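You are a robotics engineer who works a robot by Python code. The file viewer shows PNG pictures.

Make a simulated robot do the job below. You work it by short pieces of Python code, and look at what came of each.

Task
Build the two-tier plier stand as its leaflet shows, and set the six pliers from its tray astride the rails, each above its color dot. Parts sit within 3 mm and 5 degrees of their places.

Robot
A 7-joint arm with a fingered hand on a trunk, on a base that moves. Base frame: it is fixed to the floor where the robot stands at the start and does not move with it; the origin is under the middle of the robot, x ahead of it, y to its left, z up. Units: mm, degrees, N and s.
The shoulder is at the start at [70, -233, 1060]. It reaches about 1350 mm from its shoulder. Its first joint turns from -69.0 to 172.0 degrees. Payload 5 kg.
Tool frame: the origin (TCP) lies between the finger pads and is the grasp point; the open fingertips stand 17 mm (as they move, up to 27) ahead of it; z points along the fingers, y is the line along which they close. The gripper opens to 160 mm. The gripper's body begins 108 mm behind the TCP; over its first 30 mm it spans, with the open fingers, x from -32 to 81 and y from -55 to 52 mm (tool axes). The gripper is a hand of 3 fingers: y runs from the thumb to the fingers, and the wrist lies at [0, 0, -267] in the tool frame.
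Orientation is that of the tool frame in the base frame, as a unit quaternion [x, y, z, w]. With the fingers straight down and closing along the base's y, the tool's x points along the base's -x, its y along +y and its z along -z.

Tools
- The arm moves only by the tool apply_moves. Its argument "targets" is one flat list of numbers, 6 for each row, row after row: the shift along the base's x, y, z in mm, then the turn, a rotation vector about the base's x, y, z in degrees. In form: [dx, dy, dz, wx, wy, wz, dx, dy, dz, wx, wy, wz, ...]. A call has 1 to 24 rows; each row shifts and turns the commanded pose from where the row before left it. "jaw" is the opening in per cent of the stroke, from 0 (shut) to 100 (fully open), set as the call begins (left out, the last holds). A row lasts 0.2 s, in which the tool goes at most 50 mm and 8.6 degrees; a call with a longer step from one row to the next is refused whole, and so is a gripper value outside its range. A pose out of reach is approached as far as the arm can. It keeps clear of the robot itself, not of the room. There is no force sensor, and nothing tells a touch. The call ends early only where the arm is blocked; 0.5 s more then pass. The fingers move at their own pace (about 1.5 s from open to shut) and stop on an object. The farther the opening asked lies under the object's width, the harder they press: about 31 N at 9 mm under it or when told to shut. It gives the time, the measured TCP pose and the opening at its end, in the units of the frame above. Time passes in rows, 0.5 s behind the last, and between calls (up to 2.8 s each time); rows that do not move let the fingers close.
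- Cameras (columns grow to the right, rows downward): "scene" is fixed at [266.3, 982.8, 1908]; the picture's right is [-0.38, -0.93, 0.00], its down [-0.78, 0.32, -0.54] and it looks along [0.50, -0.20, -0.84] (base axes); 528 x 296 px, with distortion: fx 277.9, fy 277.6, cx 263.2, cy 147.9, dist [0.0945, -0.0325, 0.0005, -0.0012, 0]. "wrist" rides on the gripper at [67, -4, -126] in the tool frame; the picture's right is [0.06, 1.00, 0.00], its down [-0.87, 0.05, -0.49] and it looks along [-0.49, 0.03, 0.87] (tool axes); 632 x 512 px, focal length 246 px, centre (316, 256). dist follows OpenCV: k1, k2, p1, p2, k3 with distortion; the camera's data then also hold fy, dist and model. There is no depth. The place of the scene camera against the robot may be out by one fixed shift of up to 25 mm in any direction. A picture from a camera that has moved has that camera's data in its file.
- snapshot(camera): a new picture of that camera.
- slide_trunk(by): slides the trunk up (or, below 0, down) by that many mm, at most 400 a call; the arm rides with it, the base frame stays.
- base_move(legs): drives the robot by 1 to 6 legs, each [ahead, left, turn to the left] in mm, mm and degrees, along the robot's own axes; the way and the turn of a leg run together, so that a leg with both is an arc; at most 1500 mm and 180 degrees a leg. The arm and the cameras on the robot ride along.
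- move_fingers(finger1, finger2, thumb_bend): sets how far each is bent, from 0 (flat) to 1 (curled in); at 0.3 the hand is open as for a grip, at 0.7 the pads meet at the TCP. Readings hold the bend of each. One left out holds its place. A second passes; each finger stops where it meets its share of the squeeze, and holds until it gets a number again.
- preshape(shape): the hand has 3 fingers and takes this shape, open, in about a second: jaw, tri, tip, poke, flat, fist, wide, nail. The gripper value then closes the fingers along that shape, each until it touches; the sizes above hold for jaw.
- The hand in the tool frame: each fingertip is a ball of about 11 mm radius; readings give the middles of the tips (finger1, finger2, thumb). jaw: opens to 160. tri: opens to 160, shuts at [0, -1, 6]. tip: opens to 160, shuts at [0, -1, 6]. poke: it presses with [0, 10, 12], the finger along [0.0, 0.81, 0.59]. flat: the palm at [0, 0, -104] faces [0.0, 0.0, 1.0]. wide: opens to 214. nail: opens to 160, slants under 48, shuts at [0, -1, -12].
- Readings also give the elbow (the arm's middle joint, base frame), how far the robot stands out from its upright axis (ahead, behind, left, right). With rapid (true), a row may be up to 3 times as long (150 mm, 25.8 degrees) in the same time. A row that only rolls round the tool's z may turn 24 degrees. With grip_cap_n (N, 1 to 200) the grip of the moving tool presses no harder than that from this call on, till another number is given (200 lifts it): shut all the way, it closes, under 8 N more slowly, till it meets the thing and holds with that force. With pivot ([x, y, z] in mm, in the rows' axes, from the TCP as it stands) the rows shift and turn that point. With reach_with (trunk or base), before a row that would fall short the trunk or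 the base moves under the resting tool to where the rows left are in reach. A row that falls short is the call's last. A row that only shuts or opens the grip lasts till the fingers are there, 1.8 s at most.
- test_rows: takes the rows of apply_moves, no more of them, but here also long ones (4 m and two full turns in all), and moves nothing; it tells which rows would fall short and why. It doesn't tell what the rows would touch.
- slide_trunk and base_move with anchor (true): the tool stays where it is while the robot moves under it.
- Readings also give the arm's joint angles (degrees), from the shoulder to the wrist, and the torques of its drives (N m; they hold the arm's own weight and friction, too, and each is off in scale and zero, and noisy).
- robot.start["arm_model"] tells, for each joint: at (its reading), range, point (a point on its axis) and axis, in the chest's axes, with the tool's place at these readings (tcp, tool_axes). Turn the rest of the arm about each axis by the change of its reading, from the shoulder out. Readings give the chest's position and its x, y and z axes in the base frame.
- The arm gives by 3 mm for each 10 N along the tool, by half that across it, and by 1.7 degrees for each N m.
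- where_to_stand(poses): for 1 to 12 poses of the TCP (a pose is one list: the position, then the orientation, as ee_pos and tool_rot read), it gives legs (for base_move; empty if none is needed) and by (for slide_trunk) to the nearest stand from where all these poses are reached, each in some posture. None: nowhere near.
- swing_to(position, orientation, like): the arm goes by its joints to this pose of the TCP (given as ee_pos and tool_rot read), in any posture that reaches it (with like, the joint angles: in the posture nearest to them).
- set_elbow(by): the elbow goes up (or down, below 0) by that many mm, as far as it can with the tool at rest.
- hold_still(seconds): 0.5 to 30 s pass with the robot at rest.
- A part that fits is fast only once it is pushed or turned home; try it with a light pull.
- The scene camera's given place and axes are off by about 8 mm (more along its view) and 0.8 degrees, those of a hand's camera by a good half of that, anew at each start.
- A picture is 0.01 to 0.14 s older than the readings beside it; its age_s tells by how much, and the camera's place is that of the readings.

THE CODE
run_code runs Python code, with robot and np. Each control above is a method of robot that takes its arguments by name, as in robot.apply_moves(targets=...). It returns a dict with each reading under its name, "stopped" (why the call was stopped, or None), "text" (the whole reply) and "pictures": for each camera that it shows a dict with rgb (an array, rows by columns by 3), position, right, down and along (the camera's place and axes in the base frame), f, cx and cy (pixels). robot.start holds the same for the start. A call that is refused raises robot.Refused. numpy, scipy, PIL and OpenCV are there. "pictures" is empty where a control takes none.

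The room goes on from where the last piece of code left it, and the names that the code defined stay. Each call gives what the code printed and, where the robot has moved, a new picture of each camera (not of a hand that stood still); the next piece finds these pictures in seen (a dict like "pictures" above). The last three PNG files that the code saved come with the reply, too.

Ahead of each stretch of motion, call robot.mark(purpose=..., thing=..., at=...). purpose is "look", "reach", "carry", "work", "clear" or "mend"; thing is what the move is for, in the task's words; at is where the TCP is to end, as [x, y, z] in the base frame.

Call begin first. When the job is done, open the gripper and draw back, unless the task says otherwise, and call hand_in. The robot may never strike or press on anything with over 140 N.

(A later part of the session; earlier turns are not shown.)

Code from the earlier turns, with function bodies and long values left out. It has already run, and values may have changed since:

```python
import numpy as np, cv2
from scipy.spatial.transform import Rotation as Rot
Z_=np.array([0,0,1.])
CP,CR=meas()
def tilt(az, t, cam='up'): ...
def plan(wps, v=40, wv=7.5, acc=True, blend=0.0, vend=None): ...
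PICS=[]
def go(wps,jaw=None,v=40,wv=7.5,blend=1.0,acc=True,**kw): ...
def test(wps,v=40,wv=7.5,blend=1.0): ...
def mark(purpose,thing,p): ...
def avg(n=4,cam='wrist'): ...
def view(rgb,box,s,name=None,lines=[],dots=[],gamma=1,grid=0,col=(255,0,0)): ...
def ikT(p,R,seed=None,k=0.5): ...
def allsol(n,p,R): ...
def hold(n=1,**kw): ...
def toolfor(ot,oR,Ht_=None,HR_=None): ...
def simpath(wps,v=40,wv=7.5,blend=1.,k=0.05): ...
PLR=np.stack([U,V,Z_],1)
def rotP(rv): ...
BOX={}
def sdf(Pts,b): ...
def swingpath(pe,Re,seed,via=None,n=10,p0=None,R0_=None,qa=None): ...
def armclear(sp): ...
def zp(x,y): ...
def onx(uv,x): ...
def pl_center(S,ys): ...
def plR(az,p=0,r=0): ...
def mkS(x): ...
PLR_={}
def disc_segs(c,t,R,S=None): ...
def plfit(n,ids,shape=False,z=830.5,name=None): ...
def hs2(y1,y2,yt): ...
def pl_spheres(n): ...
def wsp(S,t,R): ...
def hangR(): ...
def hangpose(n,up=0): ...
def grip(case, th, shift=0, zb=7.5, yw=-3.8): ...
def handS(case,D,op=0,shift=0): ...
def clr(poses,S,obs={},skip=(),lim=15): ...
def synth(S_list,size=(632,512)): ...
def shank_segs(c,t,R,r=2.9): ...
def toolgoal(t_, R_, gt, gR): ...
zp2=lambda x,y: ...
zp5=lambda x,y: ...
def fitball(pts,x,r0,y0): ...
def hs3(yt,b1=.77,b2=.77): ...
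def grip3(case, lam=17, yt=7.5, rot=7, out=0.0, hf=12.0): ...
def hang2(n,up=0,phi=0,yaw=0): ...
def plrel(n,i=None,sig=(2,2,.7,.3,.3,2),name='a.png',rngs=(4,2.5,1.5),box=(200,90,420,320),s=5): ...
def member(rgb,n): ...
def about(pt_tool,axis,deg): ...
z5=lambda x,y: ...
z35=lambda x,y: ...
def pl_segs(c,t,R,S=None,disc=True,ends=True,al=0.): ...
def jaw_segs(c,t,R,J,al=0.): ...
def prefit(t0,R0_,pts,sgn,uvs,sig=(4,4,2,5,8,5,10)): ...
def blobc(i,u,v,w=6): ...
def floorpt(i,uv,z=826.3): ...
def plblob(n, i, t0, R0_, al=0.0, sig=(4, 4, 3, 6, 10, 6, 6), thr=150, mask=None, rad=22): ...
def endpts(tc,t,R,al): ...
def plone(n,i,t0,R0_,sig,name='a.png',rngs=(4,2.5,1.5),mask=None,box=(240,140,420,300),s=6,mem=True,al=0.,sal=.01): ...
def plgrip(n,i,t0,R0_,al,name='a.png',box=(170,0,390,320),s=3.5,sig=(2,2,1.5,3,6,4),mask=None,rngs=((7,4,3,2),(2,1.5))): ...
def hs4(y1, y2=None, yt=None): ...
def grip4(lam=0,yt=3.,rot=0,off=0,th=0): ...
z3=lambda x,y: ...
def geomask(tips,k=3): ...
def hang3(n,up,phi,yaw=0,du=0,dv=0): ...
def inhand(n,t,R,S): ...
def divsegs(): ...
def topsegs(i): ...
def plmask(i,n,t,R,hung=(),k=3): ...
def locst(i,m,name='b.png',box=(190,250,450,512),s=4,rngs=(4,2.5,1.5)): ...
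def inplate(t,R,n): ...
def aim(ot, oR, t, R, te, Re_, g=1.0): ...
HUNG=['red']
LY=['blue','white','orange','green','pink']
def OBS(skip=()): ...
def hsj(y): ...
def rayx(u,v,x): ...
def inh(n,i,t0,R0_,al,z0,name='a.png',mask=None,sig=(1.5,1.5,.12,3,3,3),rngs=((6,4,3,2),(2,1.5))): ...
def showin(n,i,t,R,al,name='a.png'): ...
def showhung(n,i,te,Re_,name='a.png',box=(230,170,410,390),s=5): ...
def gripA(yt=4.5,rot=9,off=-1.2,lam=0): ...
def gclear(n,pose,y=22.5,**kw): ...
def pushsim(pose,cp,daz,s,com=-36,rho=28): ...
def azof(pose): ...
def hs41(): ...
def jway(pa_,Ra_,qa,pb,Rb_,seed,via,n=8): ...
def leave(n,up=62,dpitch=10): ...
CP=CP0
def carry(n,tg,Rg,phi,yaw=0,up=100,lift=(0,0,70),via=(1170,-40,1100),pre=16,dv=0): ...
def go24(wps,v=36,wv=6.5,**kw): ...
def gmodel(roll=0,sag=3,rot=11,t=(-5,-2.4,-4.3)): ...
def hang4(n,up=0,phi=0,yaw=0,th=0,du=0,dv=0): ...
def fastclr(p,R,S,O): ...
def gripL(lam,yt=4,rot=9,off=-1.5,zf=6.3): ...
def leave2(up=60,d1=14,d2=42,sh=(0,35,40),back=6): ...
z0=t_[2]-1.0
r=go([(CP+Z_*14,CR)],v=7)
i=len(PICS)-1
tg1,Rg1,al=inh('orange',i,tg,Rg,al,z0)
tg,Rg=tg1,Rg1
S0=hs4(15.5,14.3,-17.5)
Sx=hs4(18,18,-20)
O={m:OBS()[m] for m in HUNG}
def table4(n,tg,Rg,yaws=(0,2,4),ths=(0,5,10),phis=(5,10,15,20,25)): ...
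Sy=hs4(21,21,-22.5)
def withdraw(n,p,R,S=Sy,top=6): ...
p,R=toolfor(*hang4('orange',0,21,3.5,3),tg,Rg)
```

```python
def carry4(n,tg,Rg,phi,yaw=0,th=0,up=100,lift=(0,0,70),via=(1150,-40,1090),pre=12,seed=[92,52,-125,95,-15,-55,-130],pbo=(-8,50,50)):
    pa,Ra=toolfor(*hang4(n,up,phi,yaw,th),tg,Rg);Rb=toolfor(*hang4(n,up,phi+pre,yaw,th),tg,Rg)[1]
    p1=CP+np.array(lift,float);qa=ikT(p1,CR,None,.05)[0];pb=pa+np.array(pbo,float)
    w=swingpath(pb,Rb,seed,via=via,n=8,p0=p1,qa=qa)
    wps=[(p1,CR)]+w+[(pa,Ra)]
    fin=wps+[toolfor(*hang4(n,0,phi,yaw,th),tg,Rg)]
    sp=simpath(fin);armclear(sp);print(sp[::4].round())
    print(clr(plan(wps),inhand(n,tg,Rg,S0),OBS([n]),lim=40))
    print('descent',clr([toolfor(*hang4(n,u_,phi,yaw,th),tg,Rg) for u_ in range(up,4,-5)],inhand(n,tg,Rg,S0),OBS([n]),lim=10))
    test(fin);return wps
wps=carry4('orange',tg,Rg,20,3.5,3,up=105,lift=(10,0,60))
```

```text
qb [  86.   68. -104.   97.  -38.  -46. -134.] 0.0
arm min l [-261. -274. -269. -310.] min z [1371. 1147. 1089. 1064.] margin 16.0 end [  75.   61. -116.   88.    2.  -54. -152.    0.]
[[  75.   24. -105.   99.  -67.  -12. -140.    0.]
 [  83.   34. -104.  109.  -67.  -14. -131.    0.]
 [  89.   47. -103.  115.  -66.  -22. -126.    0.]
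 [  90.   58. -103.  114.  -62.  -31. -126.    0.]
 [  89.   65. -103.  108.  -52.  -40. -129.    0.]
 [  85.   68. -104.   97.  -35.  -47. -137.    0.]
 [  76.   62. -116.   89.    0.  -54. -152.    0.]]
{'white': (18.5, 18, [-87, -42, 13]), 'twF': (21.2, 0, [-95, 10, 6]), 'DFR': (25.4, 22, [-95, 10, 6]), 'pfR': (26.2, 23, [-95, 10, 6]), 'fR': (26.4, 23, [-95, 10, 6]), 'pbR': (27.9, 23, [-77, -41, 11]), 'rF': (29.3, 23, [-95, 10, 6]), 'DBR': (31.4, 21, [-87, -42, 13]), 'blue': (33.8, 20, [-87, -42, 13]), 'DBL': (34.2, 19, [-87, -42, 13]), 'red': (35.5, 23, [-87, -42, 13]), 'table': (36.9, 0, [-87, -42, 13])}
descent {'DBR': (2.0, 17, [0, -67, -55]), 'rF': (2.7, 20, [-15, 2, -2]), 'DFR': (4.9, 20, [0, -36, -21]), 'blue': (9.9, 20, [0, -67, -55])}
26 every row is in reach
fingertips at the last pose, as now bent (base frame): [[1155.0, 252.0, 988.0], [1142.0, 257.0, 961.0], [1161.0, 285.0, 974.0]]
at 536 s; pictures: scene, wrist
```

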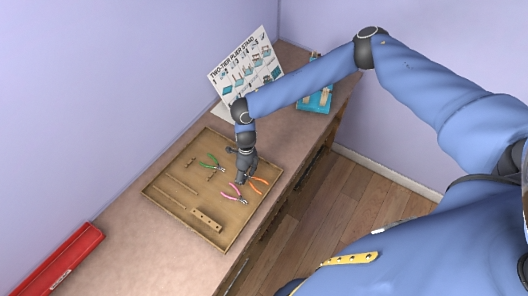

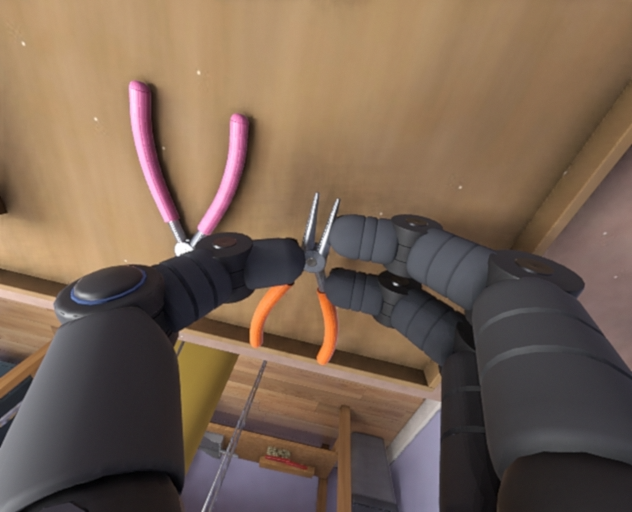

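```python
wps=carry4('orange',tg,Rg,20,3.5,3,up=105,lift=(10,0,60),via=(1135,-40,1125),pbo=(-12,45,55))
r=go24(wps)
print(r['fingertips'],r['bend'])
member.bg='stand'
avg();i=len(PICS)-1;tg2,Rg2,al=inh('orange',i,tg,Rg,al,z0);print(tg2-tg,Rot.from_matrix(Rg.T@Rg2).as_rotvec(degrees=True))
te,Re_=locst(i,plmask(i,'orange',tg2,Rg2,hung=HUNG),box=(150,220,450,512));inplate(te+Re_@tg2,Re_@Rg2,'orange');print(CP-te)
```

```text
qb [  86.   69. -104.   97.  -38.  -45. -135.] 0.0
arm min l [-262. -275. -269. -310.] min z [1371. 1147. 1089. 1064.] margin 15.0 end [  75.   61. -117.   88.    2.  -54. -151.    0.]
[[  75.   24. -105.   99.  -67.  -12. -140.    0.]
 [  84.   34. -104.  110.  -68.  -13. -131.    0.]
 [  91.   46. -103.  117.  -68.  -19. -124.    0.]
 [  94.   58. -103.  117.  -65.  -28. -123.    0.]
 [  92.   66. -103.  112.  -57.  -37. -127.    0.]
 [  88.   69. -104.  101.  -42.  -44. -133.    0.]
 [  78.   63. -115.   90.   -3.  -53. -151.    0.]]
{'twF': (21.0, 0, [-95, 10, 6]), 'pfR': (26.2, 24, [-95, 10, 6]), 'fR': (26.4, 24, [-95, 10, 6]), 'DFR': (27.0, 23, [-95, 10, 6]), 'pbR': (27.9, 24, [-77, -41, 11]), 'rF': (29.3, 24, [-95, 10, 6]), 'white': (35.4, 19, [-87, -42, 13]), 'red': (35.5, 24, [-87, -42, 13]), 'DBR': (35.6, 22, [-87, -42, 13]), 'table': (36.7, 0, [-87, -42, 13])}
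descent {'DBR': (2.0, 17, [0, -67, -55]), 'rF': (2.7, 20, [-15, 2, -2]), 'DFR': (4.9, 20, [0, -36, -21]), 'blue': (9.9, 20, [0, -67, -55])}
27 every row is in reach
fingertips at the last pose, as now bent (base frame): [[1155.0, 252.0, 988.0], [1142.0, 257.0, 962.0], [1161.0, 285.0, 974.0]]
rows 24 1.14
t 542.1 pos [1118.37 -479.58 1068.1 ] err [ 1.25 -2.23  1.73] rot err [-0.33  0.34  0.05] gap 9.1 q [80.3, 66.3, -109.9, 91.9, -9.9, -52.5, -152.1] stopped None
[[15.4, 15.7, -12.6], [-15.5, 13.6, -11.7], [-0.5, -17.8, -12.5]] [0.73, 0.73, 0.58]
pic 226
d [ 0.49 -0.28 -0.03 -0.3   1.85 -0.3  -0.23] hinge 1.8 n [56, 6] ends [0.7 1.3]
d [-0.03 -0.07 -0.03  0.08  0.04  0.03 -0.22] hinge 1.8 n [56, 6] ends [1.3 1.5]
world [1119.05 -474.69 1065.72] pitch 69.8 roll -4.4 tips in plier [[16.3, 22.8, 5.6], [19.0, -7.9, 8.6], [-14.2, 2.3, 10.8]]
[-0.36  0.4  -0.02] [-0.22  1.89 -0.27]
fit [-1.72 -0.55  3.88  0.35 -0.58  0.16] sd [0.15 0.14 0.38 0.06 0.05 0.05] n 222 med 0.19
orange pivot from slot (u,v,z) [ 42.9  -7.7 114.1] lean along rail 20.2 lean across -3.3 yaw 4.2
[ 0.08  2.94 -5.42]
at 542 s; pictures: scene, wrist, a.png, b.png
```

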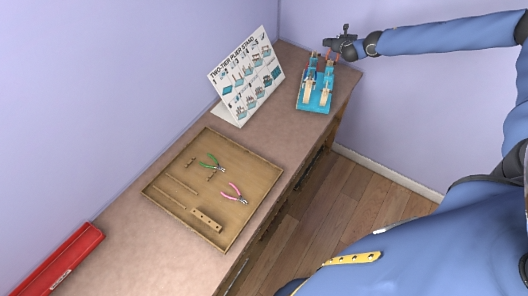

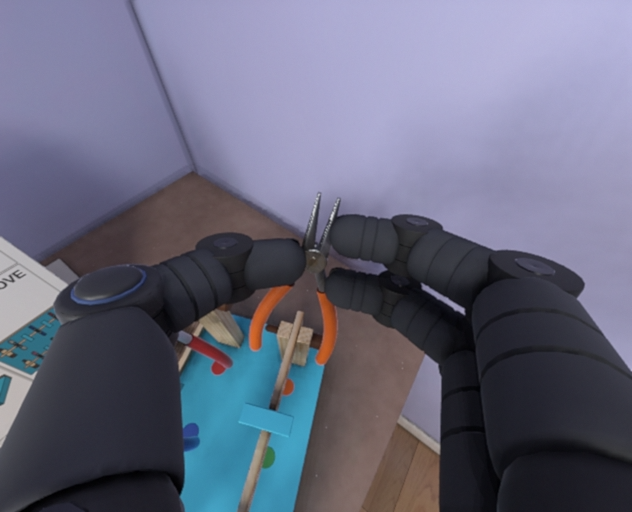

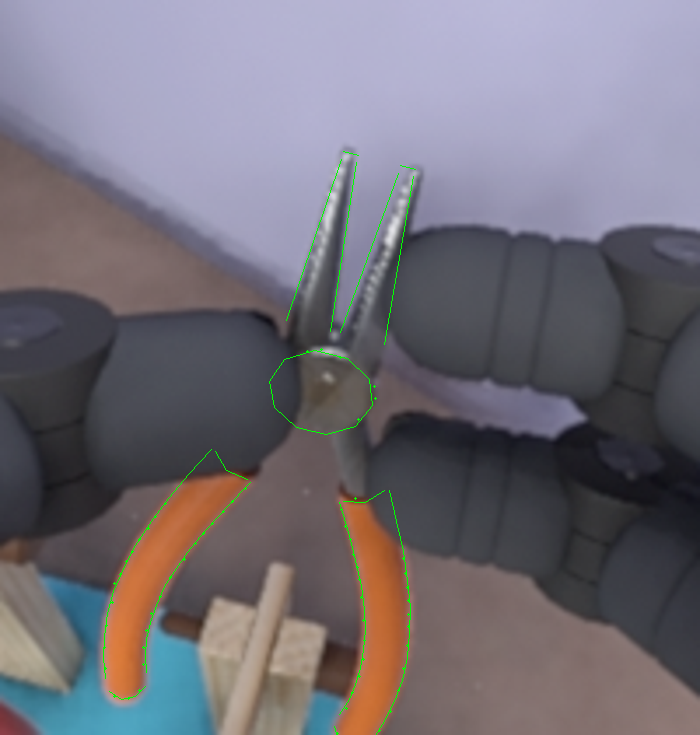

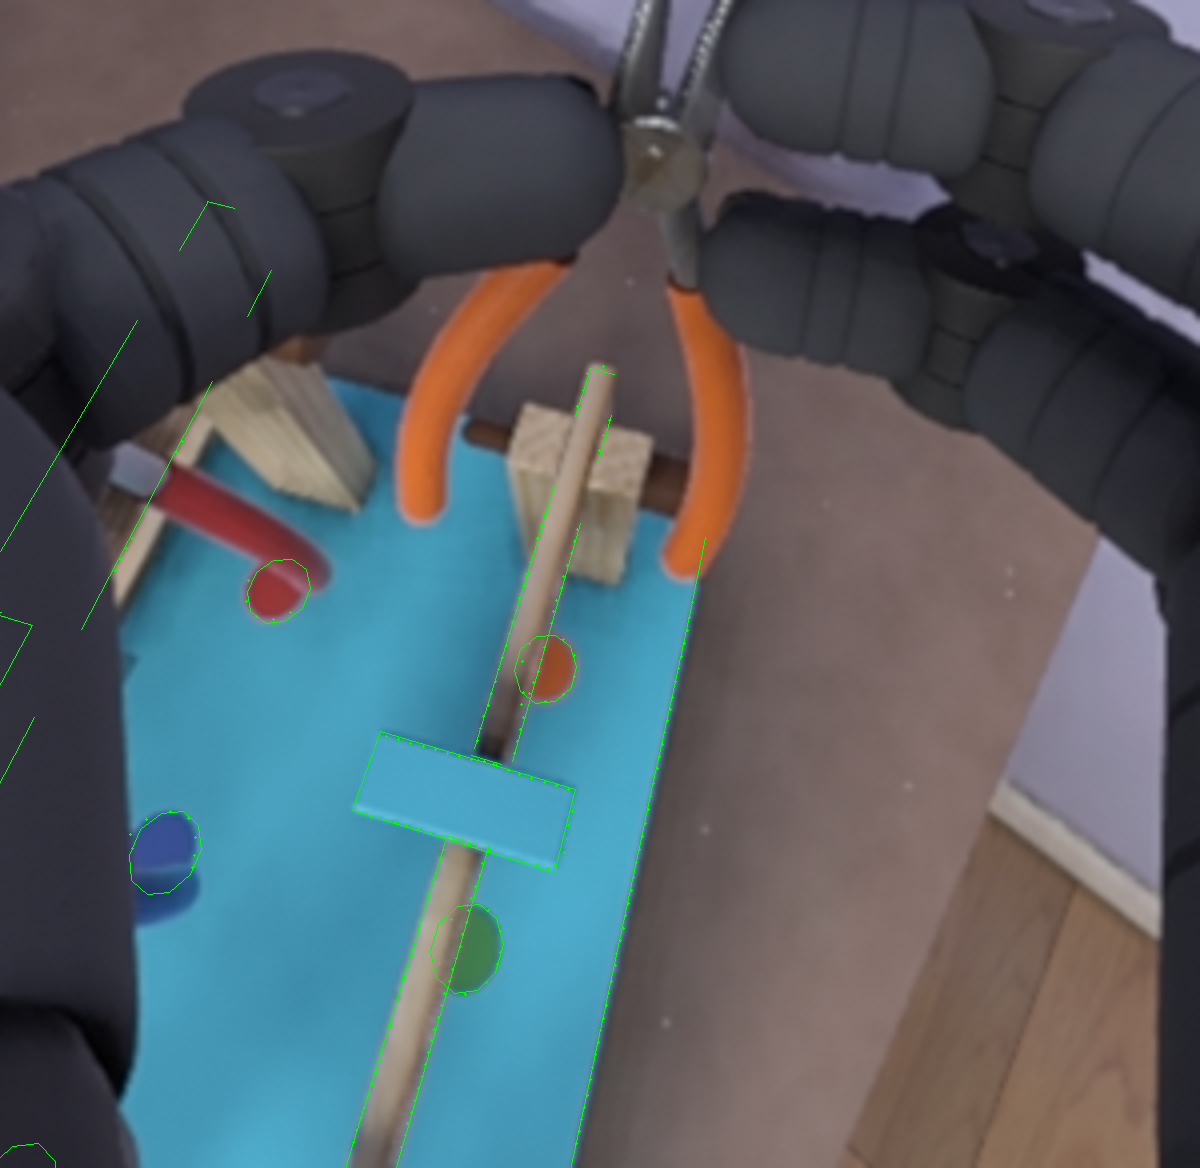

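```python
for phi,yaw,th in((17,4,4),(19,4,4),(21,4,4),(19,3,4)):
    p,R=toolfor(*hang4('orange',1.5,phi,yaw,th),tg2,Rg2);print(phi,yaw,th,clr([(p,R)],S0,O,lim=6),'|',clr([(p,R)],Sy,O,lim=5))
p1,R1=aim(*hang4('orange',17,18.5,4,4,dv=-4.5),tg2,Rg2,te,Re_,.4)
dp_=p1-toolfor(*hang4('orange',17,18.5,4,4,dv=-4.5),tg2,Rg2)[0];print(dp_)
print(clr([(p-dp_,R) for p,R in plan([(p1,R1)],v=6)],inhand('orange',tg2,Rg2,S0),O,lim=12))
```

```text
17 4 4 {'DFR': (2.6, 0, [0, -31, -19]), 'DBR': (4.0, 0, [0, -61, -49]), 'blue': (5.1, 0, [0, -67, -55])} | {'DBR': (2.3, 0, [0, -65, -50]), 'blue': (2.4, 0, [0, -69, -57]), 'DFR': (4.5, 0, [0, -32, -17])}
19 4 4 {'DBR': (3.2, 0, [0, -67, -55]), 'DFR': (3.4, 0, [0, -31, -19])} | {'DBR': (1.6, 0, [0, -65, -50]), 'blue': (4.0, 0, [0, -69, -57])}
21 4 4 {'DBR': (2.2, 0, [0, -67, -55]), 'DFR': (4.3, 0, [0, -31, -19])} | {'DBR': (1.0, 0, [0, -65, -50])}
19 3 4 {'DBR': (1.8, 0, [0, -67, -55]), 'DFR': (3.9, 0, [0, -31, -19])} | {'DBR': (0.3, 0, [0, -65, -50]), 'blue': (3.7, 0, [0, -69, -57])}
[ 0.03  1.18 -2.17]
{'rF': (2.3, 16, [-28, -21, 2]), 'DBR': (4.4, 14, [0, -67, -55])}
at 542 s; pictures: none, as the robot has not moved
```

```python
p1,R1=aim(*hang4('orange',22,17.5,4,4,dv=-5),tg2,Rg2,te,Re_,.5)
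dp_=p1-toolfor(*hang4('orange',22,17.5,4,4,dv=-5),tg2,Rg2)[0]
print(clr([(p-dp_,R) for p,R in plan([(p1,R1)],v=6)],inhand('orange',tg2,Rg2,S0),O,lim=12))
r=go([(p1,R1)],v=20)
print(r['fingertips'],r['joint torques'])
avg();i=len(PICS)-1
te,Re_=locst(i,plmask(i,'orange',tg2,Rg2,hung=HUNG),box=(100,150,450,512),s=3);inplate(te+Re_@tg2,Re_@Rg2,'orange');print(CP-te)
print(clr([(te,Re_)],inhand('orange',tg2,Rg2,S0),O,lim=12))
showin('orange',i,tg2,Rg2,al)
```

```text
{'rF': (4.0, 15, [-33, -24, 3]), 'DBR': (5.3, 14, [0, -67, -55])}
t 544.6 pos [1107.03 -449.53  985.5 ] err [ 1.3  -1.27 -1.23] rot err [-0.17  0.01  0.13] gap 9.1 q [73.9, 61.9, -115.6, 89.3, 5.8, -57.6, -155.5] stopped None
[[15.4, 15.7, -12.6], [-15.5, 13.6, -11.7], [-0.5, -17.8, -12.5]] [37.77, 11.33, 15.98, 1.47, 2.91, -1.07, 0.02]
pic 227
fit [-1.46 -0.15  1.3  -0.01 -0.45  0.08] sd [0.06 0.04 0.06 0.03 0.03 0.03] n 352 med 0.26
orange pivot from slot (u,v,z) [ 9.9 -8.5 29. ] lean along rail 17.3 lean across -4.2 yaw 2.7
[ 1.29  1.28 -0.16]
{'rF': (1.9, 0, [-28, -21, 2]), 'DBR': (7.2, 0, [0, -67, -55])}
at 545 s; pictures: scene, wrist, b.png, a.png
```

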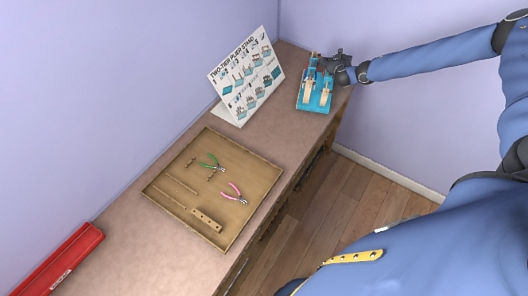

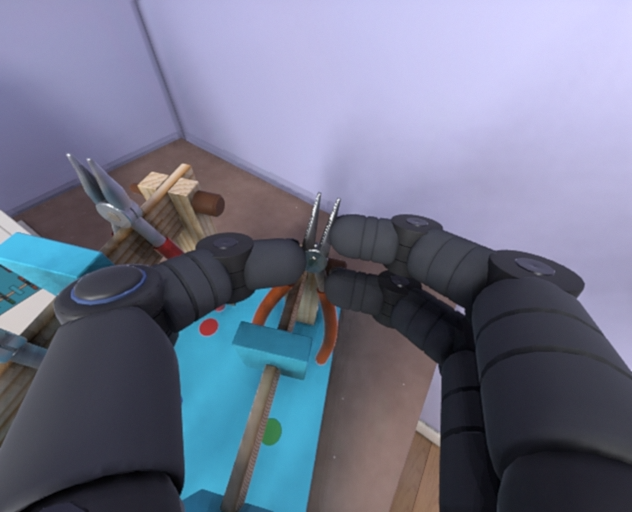

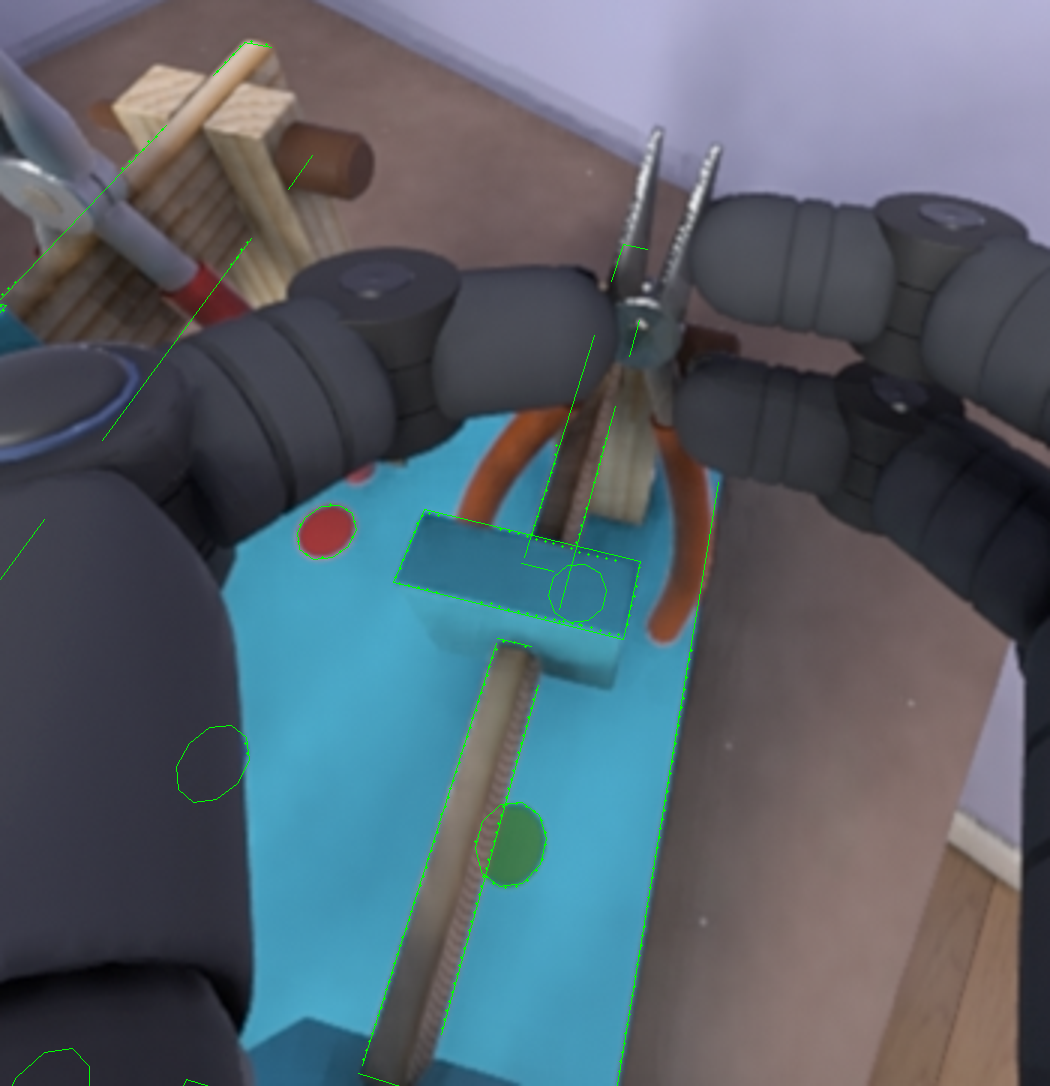

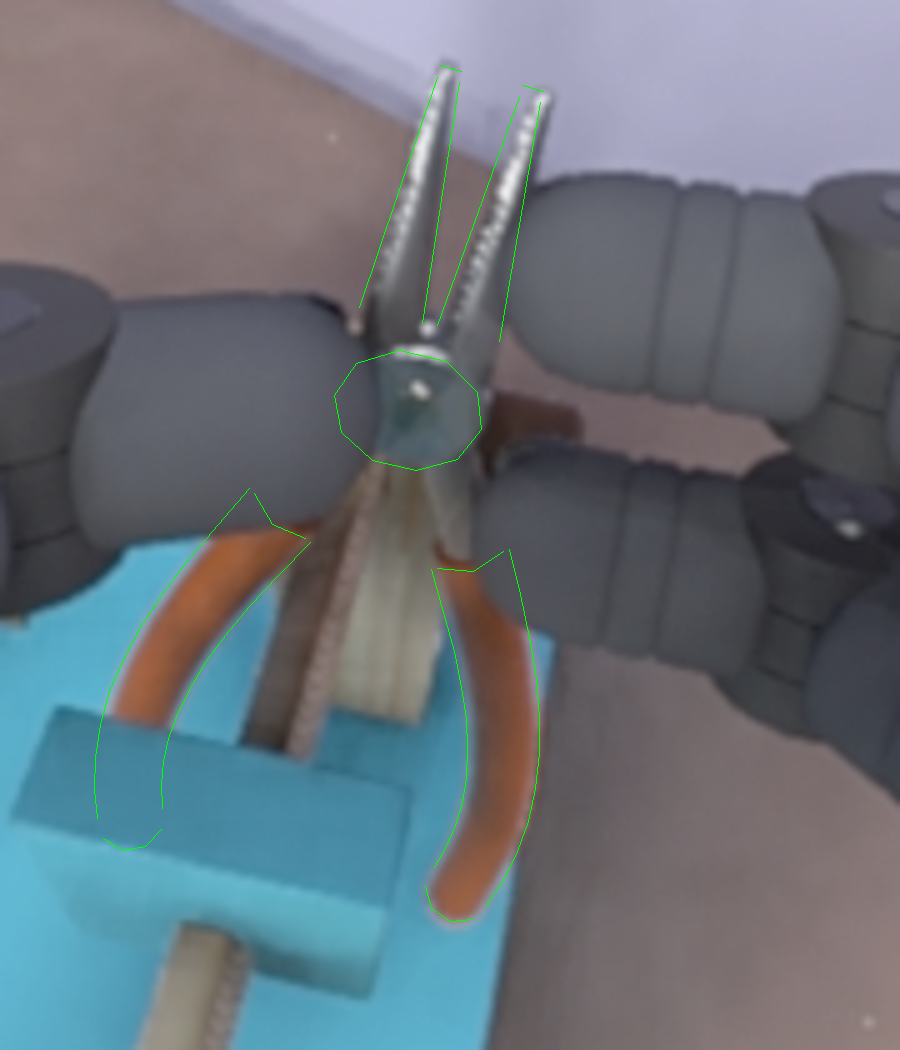

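```python
goal=hang4('orange',3,17.5,4,4,du=-.6,dv=-.8)
p1,R1=aim(*goal,tg2,Rg2,te,Re_,.9);print((p1-CP)@PLR)
r=go([(p1,R1)],v=6)
print(r['fingertips'],r['joint torques'])
avg();i=len(PICS)-1
te,Re_=locst(i,plmask(i,'orange',tg2,Rg2,hung=HUNG),box=(0,120,450,512),s=2.6);inplate(te+Re_@tg2,Re_@Rg2,'orange');print(CP-te)
print(clr([(te,Re_)],inhand('orange',tg2,Rg2,S0),O,lim=12));print((te+Re_@tg2-hang4('orange',0,17.5,4,4)[0])@PLR)
showin('orange',i,tg2,Rg2,al)
```

```text
[ -5.6    6.46 -15.51]
t 546.1 pos [1109.11 -441.24  972.3 ] err [-0.7  -0.5   1.08] rot err [-0.24  0.1   0.18] gap 9.1 q [73.0, 60.8, -115.5, 88.6, 5.6, -58.0, -155.0] stopped None
[[15.4, 15.7, -12.6], [-15.5, 13.6, -11.7], [-0.5, -17.8, -12.5]] [36.98, 10.26, 14.56, 0.72, 3.05, -1.07, 0.14]
pic 228
fit [-0.45 -1.05  0.39  0.09 -0.37  0.06] sd [0.05 0.03 0.05 0.04 0.02 0.03] n 363 med 0.18
orange pivot from slot (u,v,z) [ 4.6 -1.8 15.6] lean along rail 17.6 lean across -3.8 yaw 2.7
[ 0.92  1.45 -2.22]
{'rF': (2.1, 0, [-18, -14, 0]), 'DFR': (3.9, 0, [0, -31, -19]), 'DBR': (4.3, 0, [0, -67, -55]), 'blue': (7.7, 0, [0, -67, -55])}
[ 0.66 -0.9   4.92]
at 546 s; pictures: scene, wrist, b.png, a.png
```

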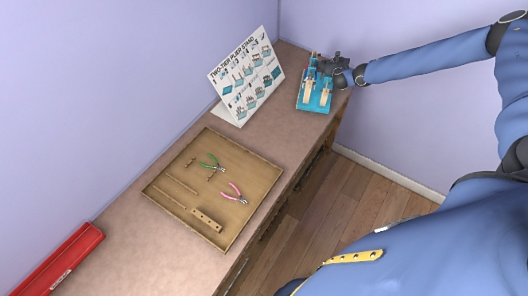

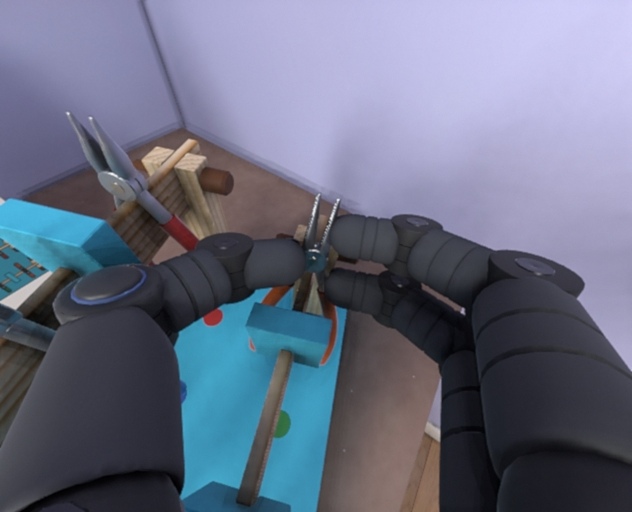

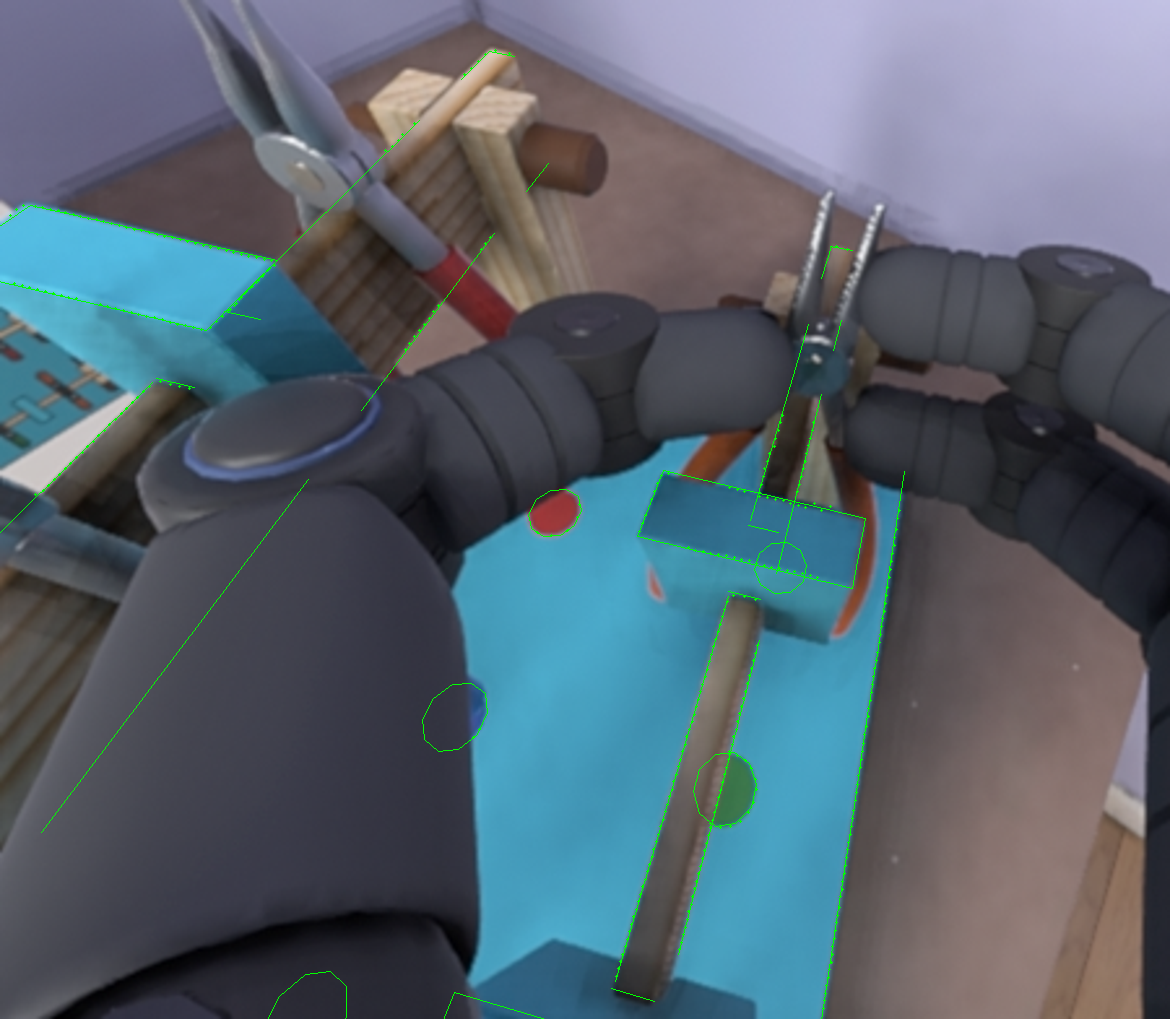

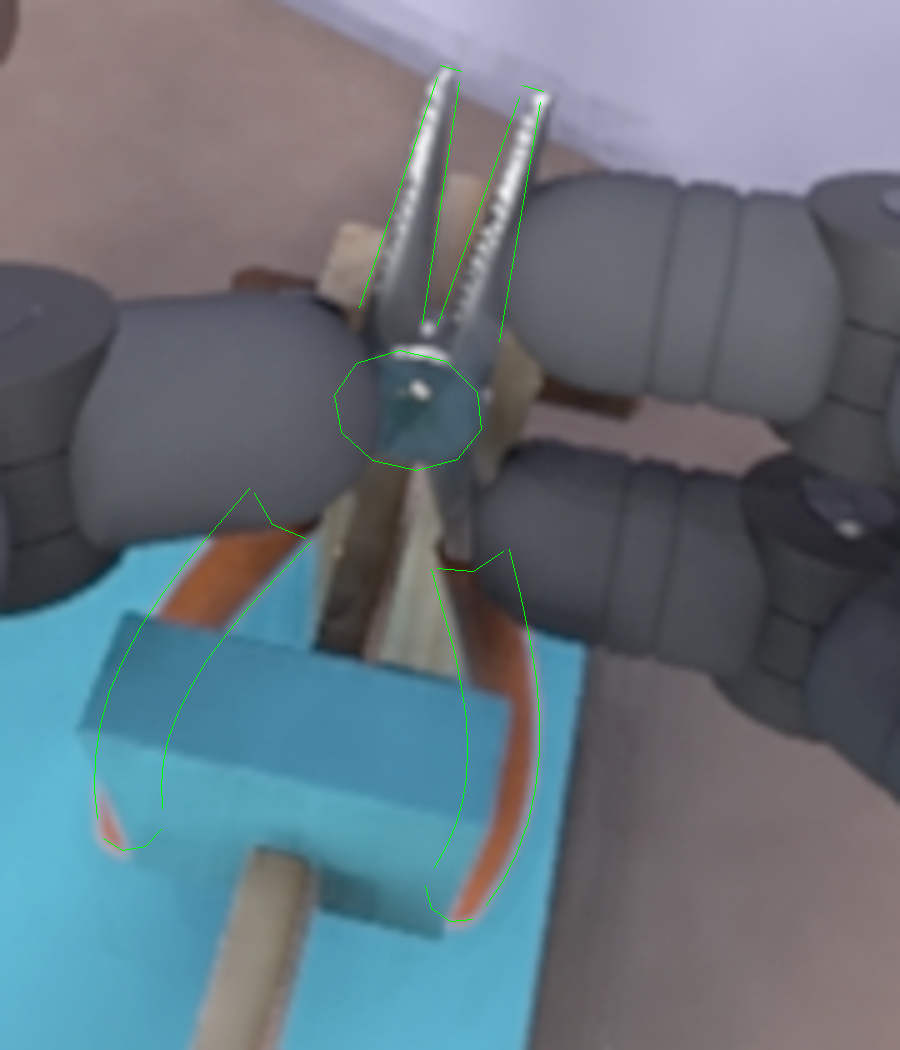

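```python
r=go([(CP+PLR@np.array([-1.3,.3,-3.4]),CR)],v=4)
avg(1);i=len(PICS)-1
te,Re_=locst(i,plmask(i,'orange',tg2,Rg2,hung=HUNG),name=None);inplate(te+Re_@tg2,Re_@Rg2,'orange')
e=(te+Re_@tg2-hang4('orange',0,17.5,4,4)[0])@PLR;print(e,clr([(te,Re_)],Sy,O,lim=6))
if -2.5<e[0]<1.2 and -1.8<e[1]<.6 and e[2]<3:
    mark('clear','orange pliers',CP);r=hold(4,jaw=13);print(r['fingertips']);HUNG.append('orange');avg();i=len(PICS)-1
    te,Re_=locst(i,plmask(i,None,None,None,hung=HUNG),box=(0,120,450,512),s=2.6);showhung('orange',i,te,Re_)
```

```text
t 546.9 pos [1109.09 -440.74  969.7 ] err [-0.54 -1.32  1.88] rot err [-0.2   0.06  0.09] gap 9.1 q [72.8, 60.6, -115.7, 88.4, 6.0, -58.1, -155.0] stopped None
pic 229
fit [ 0.1  -0.54  0.64  0.06  0.13  0.15] sd [0.04 0.02 0.04 0.03 0.02 0.03] n 349 med 0.24
orange pivot from slot (u,v,z) [ 3.7 -1.2 12.1] lean along rail 17.7 lean across -3.4 yaw 2.7
[-0.19 -0.29  1.39] {'blue': (2.3, 0, [0, -69, -57]), 'DBR': (2.5, 0, [0, -65, -50]), 'DFR': (4.0, 0, [0, -32, -17])}
t 548.6 pos [1109.05 -441.32  969.6 ] err [-0.58 -1.9   1.78] rot err [-0.13  0.12  0.07] gap 19.6 q [72.8, 60.6, -115.7, 88.3, 5.9, -58.0, -154.9] stopped None
[[15.1, 21.2, -12.7], [-14.6, 20.2, -11.9], [0.1, -22.7, -12.6]]
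pic 230
fit [-0.66 -0.28  0.5   0.06 -0.21  0.21] sd [0.04 0.02 0.05 0.03 0.02 0.02] n 368 med 0.19
at 549 s; pictures: scene, wrist, b.png, a.png
```

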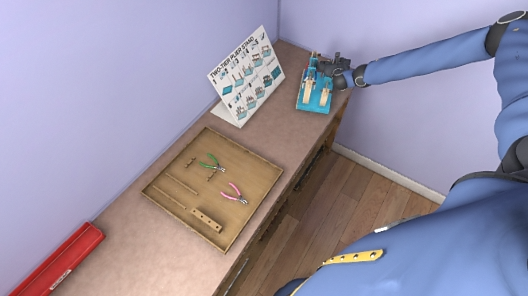

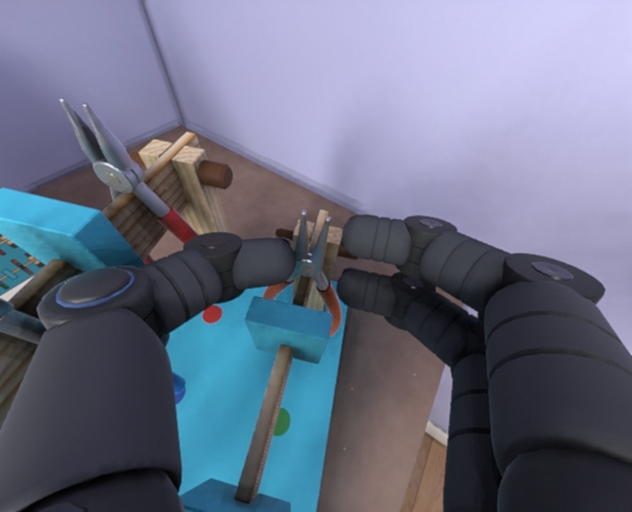

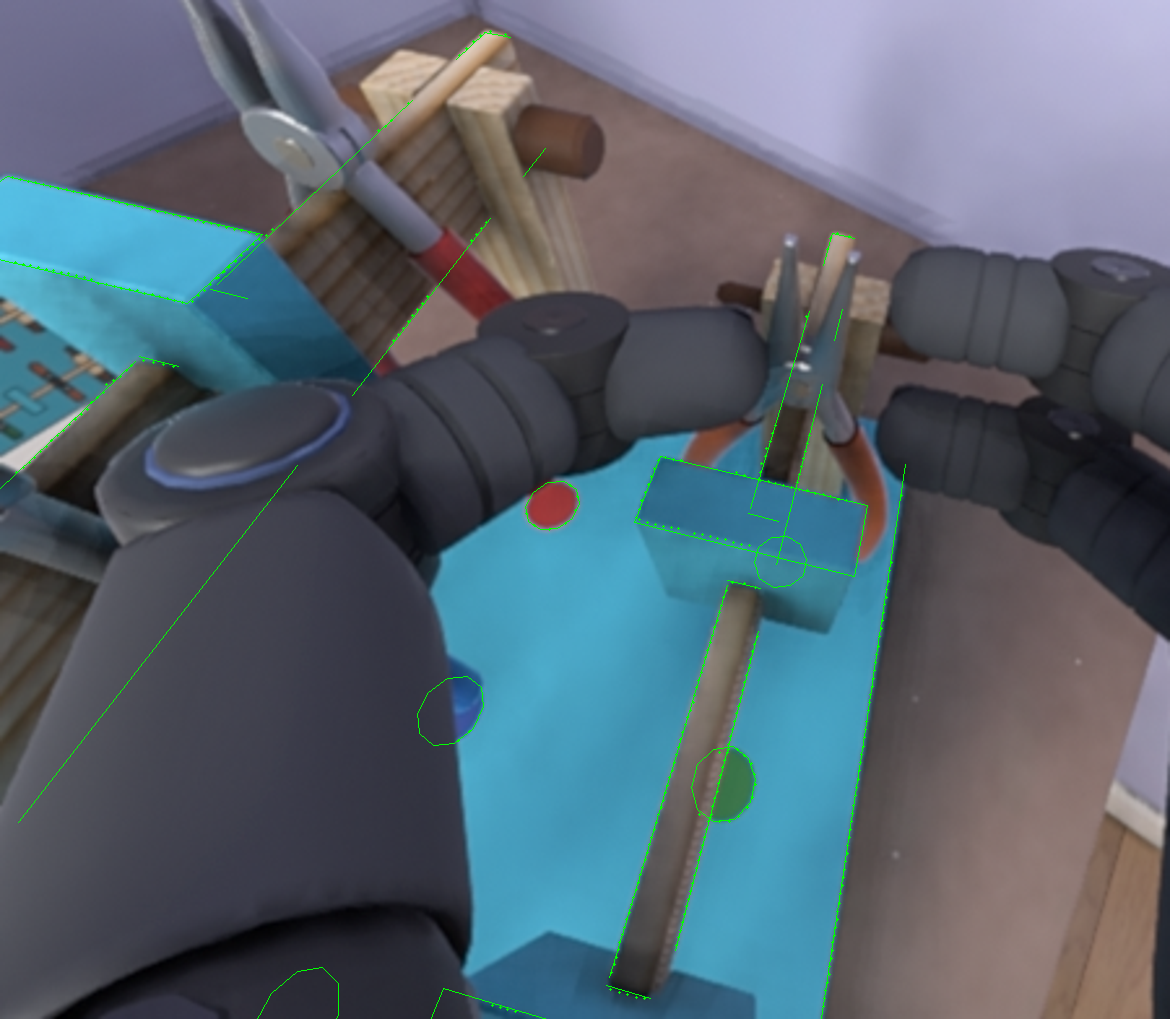

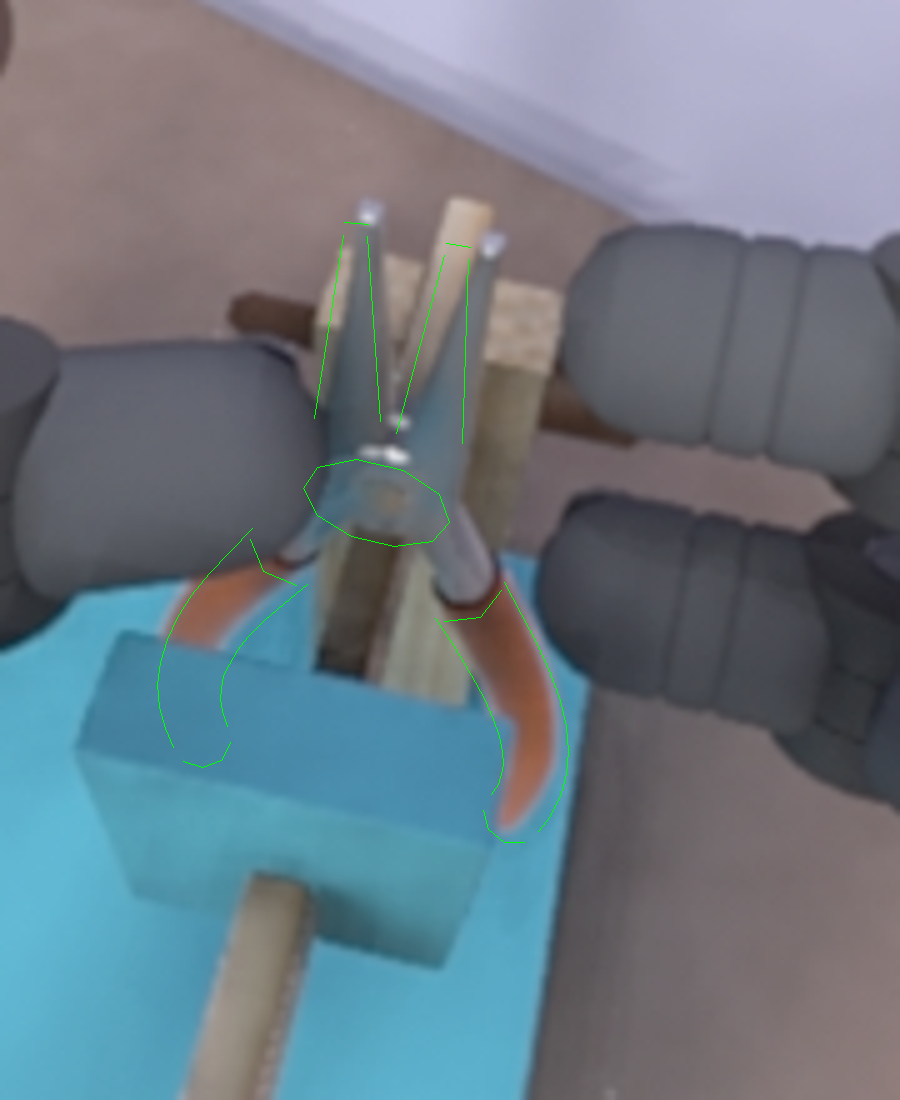

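```python
def gclearL(n,pose,y=22.5,lam=6.5):
    p,R=toolfor(*pose,*gripL(lam));return clr([(p,R)],hs4(y),OBS([n]),skip=['table'],lim=25)
for s_ in(15,20,25,30,35):
  for com in(-38,-45):
    o=pushsim(PLR_['green'],(7.5,10),-90,s_,com);P=wsp(pl_spheres('green'),*o)
    print(s_,com,o[0].round(),azof(o).round(),gclearL('green',o),'plier-bar',min((sdf(P[:,:3],BOX[b])-P[:,3]).min() for b in('bar1','bar2')).round(1))
F1=np.array([15,21.5,-12.])
for tl in(22,26,30):
    Rn=tilt(182,-tl);t0,R0g=PLR_['green']
    pn=t0+R0g@np.array([22.5,12,9.2])-Rn@F1
    print(tl,((np.array([[15,21.5,-12],[-15,21.5,-12],[0,-22.8,-13]])@Rn.T+pn-t0)@R0g).round(1).tolist(),clr([(pn,Rn)],hs4(21.5,21.5,-22.8),OBS(),lim=12),clr([(pn-np.array([0,s_,0]),Rn) for s_ in(10,20,30,40)],hs4(21.5,21.5,-22.8),OBS(['green']),lim=12));allsol('n',pn,Rn)
```

```text
15 -38 [1274.  270.  830.] 193.0 {'bar1': (-8.0, 0, [-15, 27, -14])} plier-bar 12.0
15 -45 [1274.  270.  830.] 192.0 {'bar1': (-8.1, 0, [-15, 27, -14])} plier-bar 12.5
20 -38 [1274.  266.  830.] 198.0 {'bar1': (-4.4, 0, [-15, 32, -16])} plier-bar 13.0
20 -45 [1274.  266.  830.] 196.0 {'bar1': (-4.9, 0, [-15, 32, -16])} plier-bar 13.9
25 -38 [1274.  262.  830.] 202.0 {'bar1': (-0.3, 0, [-15, 32, -16])} plier-bar 13.4
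25 -45 [1274.  262.  830.] 200.0 {'bar1': (-0.9, 0, [-15, 32, -16])} plier-bar 14.5
30 -38 [1274.  258.  830.] 206.0 {'bar1': (4.3, 0, [-15, 37, -18])} plier-bar 13.3
30 -45 [1274.  258.  830.] 204.0 {'bar1': (3.4, 0, [-15, 37, -18])} plier-bar 14.8
35 -38 [1275.  254.  830.] 210.0 {'bar1': (9.2, 0, [-15, 37, -18])} plier-bar 12.9
35 -45 [1275.  253.  830.] 208.0 {'bar1': (8.1, 0, [-15, 37, -18])} plier-bar 14.9
22 [[22.5, 12.0, 9.2], [23.5, -15.8, 20.5], [-21.3, -3.1, 15.8]] {'table': (3.1, 0, [20, 14, 0]), 'green': (3.4, 0, [-5, -15, 0]), 'bar1': (4.0, 0, [-10, 14, 0])} {'table': (3.1, 3, [20, 14, 0]), 'bar1': (5.7, 0, [15, 26, -14])}
n [ 10.  -5. -21.  94.  -8. -83. -87.] marg 18 elbow [670. 298. 982.] J5 [1089.  273. 1057.]
n [ 13.  -2. -21.  92. -39. -82. -57.] marg 21 elbow [686. 256. 988.] J5 [1104.  227. 1065.]
n [ 58.  22. -88.  90. -57. -41.  25.] marg 27 elbow [ 865.  -50. 1242.] J5 [1179.  224. 1157.]
n [   9.   -8.  -23.   94.   21.  -83. -115.] marg 15 elbow [676. 331. 985.] J5 [1095.  318. 1061.]
n [  69.   20. -105.   91.  -49.  -34.   34.] marg 34 elbow [ 915.  -56. 1324.] J5 [1179.  237. 1165.]
26 [[22.5, 12.0, 9.2], [23.5, -14.9, 22.4], [-21.3, -2.7, 16.7]] {'table': (3.1, 0, [20, 14, 0]), 'bar1': (4.4, 0, [15, 22, -12]), 'green': (4.6, 0, [0, -15, 0])} {'table': (3.1, 3, [20, 14, 0]), 'bar1': (5.8, 0, [15, 26, -14])}
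n [  9.  -3. -22.  96. -13. -79. -82.] marg 20 elbow [654. 286. 978.] J5 [1073.  264. 1052.]
n [ 14.   3. -25.  94. -38. -76. -52.] marg 25 elbow [671. 221. 988.] J5 [1090.  222. 1063.]
n [ 54.  24. -85.  93. -52. -46.  19.] marg 32 elbow [ 837.  -56. 1218.] J5 [1156.  216. 1144.]
n [ 43.  22. -68.  92. -56. -53.   8.] marg 28 elbow [ 790.  -22. 1145.] J5 [1150.  206. 1131.]
n [   7.   -8.  -21.   96.   12.  -79. -109.] marg 15 elbow [657. 338. 980.] J5 [1075.  307. 1053.]
n [  69.   21. -106.   94.  -44.  -37.   32.] marg 40 elbow [ 904.  -66. 1322.] J5 [1159.  232. 1156.]
30 [[22.5, 12.0, 9.2], [23.4, -13.9, 24.3], [-21.3, -2.1, 17.6]] {'table': (3.2, 0, [20, 14, 0]), 'bar1': (4.4, 0, [15, 22, -12]), 'green': (5.3, 0, [0, -15, 0])} {'table': (3.2, 3, [20, 14, 0]), 'bar1': (5.8, 0, [15, 26, -14])}
n [  8.  -0. -23.  97. -16. -74. -76.] marg 22 elbow [639. 264. 976.] J5 [1058.  255. 1046.]
n [ 56.  25. -90.  95. -43. -46.  17.] marg 40 elbow [ 835.  -72. 1234.] J5 [1134.  215. 1134.]
n [ 14.   7. -29.  96. -33. -71. -51.] marg 29 elbow [655. 187. 989.] J5 [1073.  222. 1059.]
n [ 38.  23. -64.  95. -48. -56.  -2.] marg 36 elbow [ 754.  -15. 1117.] J5 [1120.  201. 1112.]
n [   5.   -6.  -20.   97.    2.  -75. -100.] marg 16 elbow [638. 329. 976.] J5 [1056.  292. 1045.]
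n [  68.   23. -107.   95.  -38.  -41.   29.] marg 40 elbow [ 891.  -76. 1316.] J5 [1139.  226. 1144.]
at 549 s; pictures: none, as the robot has not moved
```

```python
Rn=tilt(182,-26);pn=t0+R0g@np.array([22.3,13.5,10])-Rn@F1;ph=pn+Z_*22
O={m:OBS()[m] for m in HUNG if m!='orange'};withdraw('orange',te,Re_,top=5)
def wdir(az,el): return PLR@np.array([-np.cos(np.radians(el))*np.cos(np.radians(az)),-np.cos(np.radians(el))*np.sin(np.radians(az)),np.sin(np.radians(el))])
pA=CP+wdir(0,62)*48;pB=pA+wdir(45,65)*70;RB=rotP([0,16,0])@CR
w0=[(pA,CR),(pB,RB)];sp=simpath(w0);print(sp[-1].round())
w=jway(pB,RB,sp[-1][:7],ph+Z_*60,Rn,[75,22,-112,96,-44,-33,35],via=[1150,-40,1090])
CP0,CR0=CP.copy(),CR.copy()
plA=plan([(pA,CR)],v=10,blend=0)
wps=w0+w+[(ph,Rn)]
sp=simpath(wps);print(sp[::4].round());armclear(sp)
pl=plan(wps,v=6,wv=1.5);print(clr([(p+te-CP,R) for p,R in pl],Sy,OBS(),lim=25));test(wps)
```

```text
(3.0, 3.1, 'DFR', 1.0, -10, 60, 0)
(2.8, 2.9, 'DFR', 0.8, 0, 60, 0)
(2.6, 3.7, 'DFR', 0.6, -10, 70, 0)
(2.6, 3.1, 'DFR', 0.6, -10, 70, 6)
(2.6, 2.6, 'DFR', 1.0, -10, 60, 6)
[  74.   70.  -94.  100.  -38.  -50. -135.    0.]
qb [  73.   23. -101.  100.  -54.  -37.   39.] 0.0
[[  73.   61. -115.   90.    5.  -59. -155.    0.]
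 [  72.   69.  -90.  104.  -44.  -50. -123.    0.]
 [  71.   65.  -83.  114.  -60.  -49.  -80.    0.]
 [  71.   55.  -82.  119.  -70.  -47.  -38.    0.]
 [  69.   44.  -84.  117.  -72.  -46.   -3.    0.]
 [  64.   32.  -84.  108.  -68.  -45.   20.    0.]
 [  56.   24.  -83.   96.  -57.  -46.   24.    0.]]
arm min l [-261. -240. -224. -267.] min z [1229. 1146. 1092. 1049.] margin 12.0 end [ 56.  24. -84.  95. -55. -46.  22.   0.]
{'orange': (0.3, 0, [0, -22, -13]), 'DFR': (3.4, 0, [0, -32, -17]), 'DBR': (3.6, 0, [0, -65, -50]), 'blue': (3.6, 0, [0, -69, -57]), 'rB': (10.8, 0, [0, -69, -57]), 'DBL': (11.6, 5, [0, -64, -66]), 'rF': (12.0, 0, [-5, -15, 0]), 'DFL': (15.0, 0, [-20, -21, -119]), 'green': (18.6, 159, [20, 13, 0]), 'bar1': (21.0, 159, [10, 13, 0]), 'red': (21.8, 0, [0, -45, -23]), 'fR': (21.9, 0, [-10, 13, 0]), 'pfR': (22.9, 0, [-10, 13, 0])}
26 every row is in reach
fingertips at the last pose, as now bent (base frame): [[863.0, 964.0, 864.0], [884.0, 980.0, 877.0], [900.0, 936.0, 871.0]]
at 549 s; pictures: scene, wrist
```

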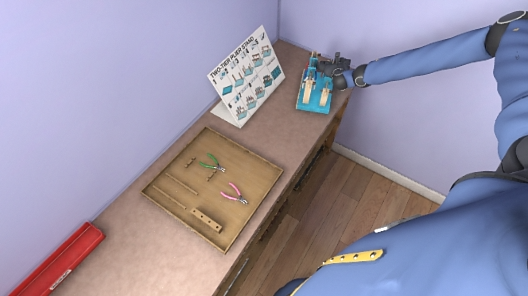

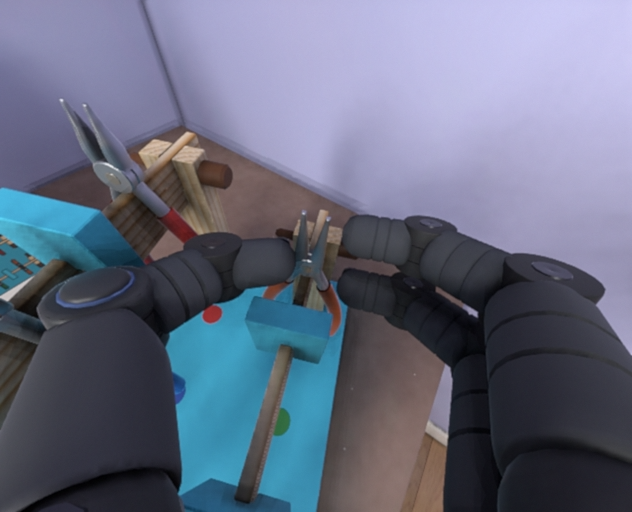

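```python
r=go([(pA,CR)],v=10,blend=0)
avg();i=len(PICS)-1
te,Re_=locst(i,plmask(i,None,None,None,hung=HUNG),box=(0,120,450,512),s=2.6);showhung('orange',i,te,Re_,box=(220,220,400,420))
```

```text
t 550.7 pos [1101.3  -419.45 1012.3 ] err [-0.39 -1.12  2.1 ] rot err [-0.2   0.06  0.09] gap 19.6 q [75.0, 63.6, -114.2, 94.7, 3.3, -61.1, -155.9] stopped None
pic 231
fit [-0.64 -1.01 -0.8   0.06 -0.25  0.29] sd [0.05 0.03 0.06 0.03 0.02 0.02] n 355 med 0.15
at 551 s; pictures: scene, wrist, b.png, a.png
```

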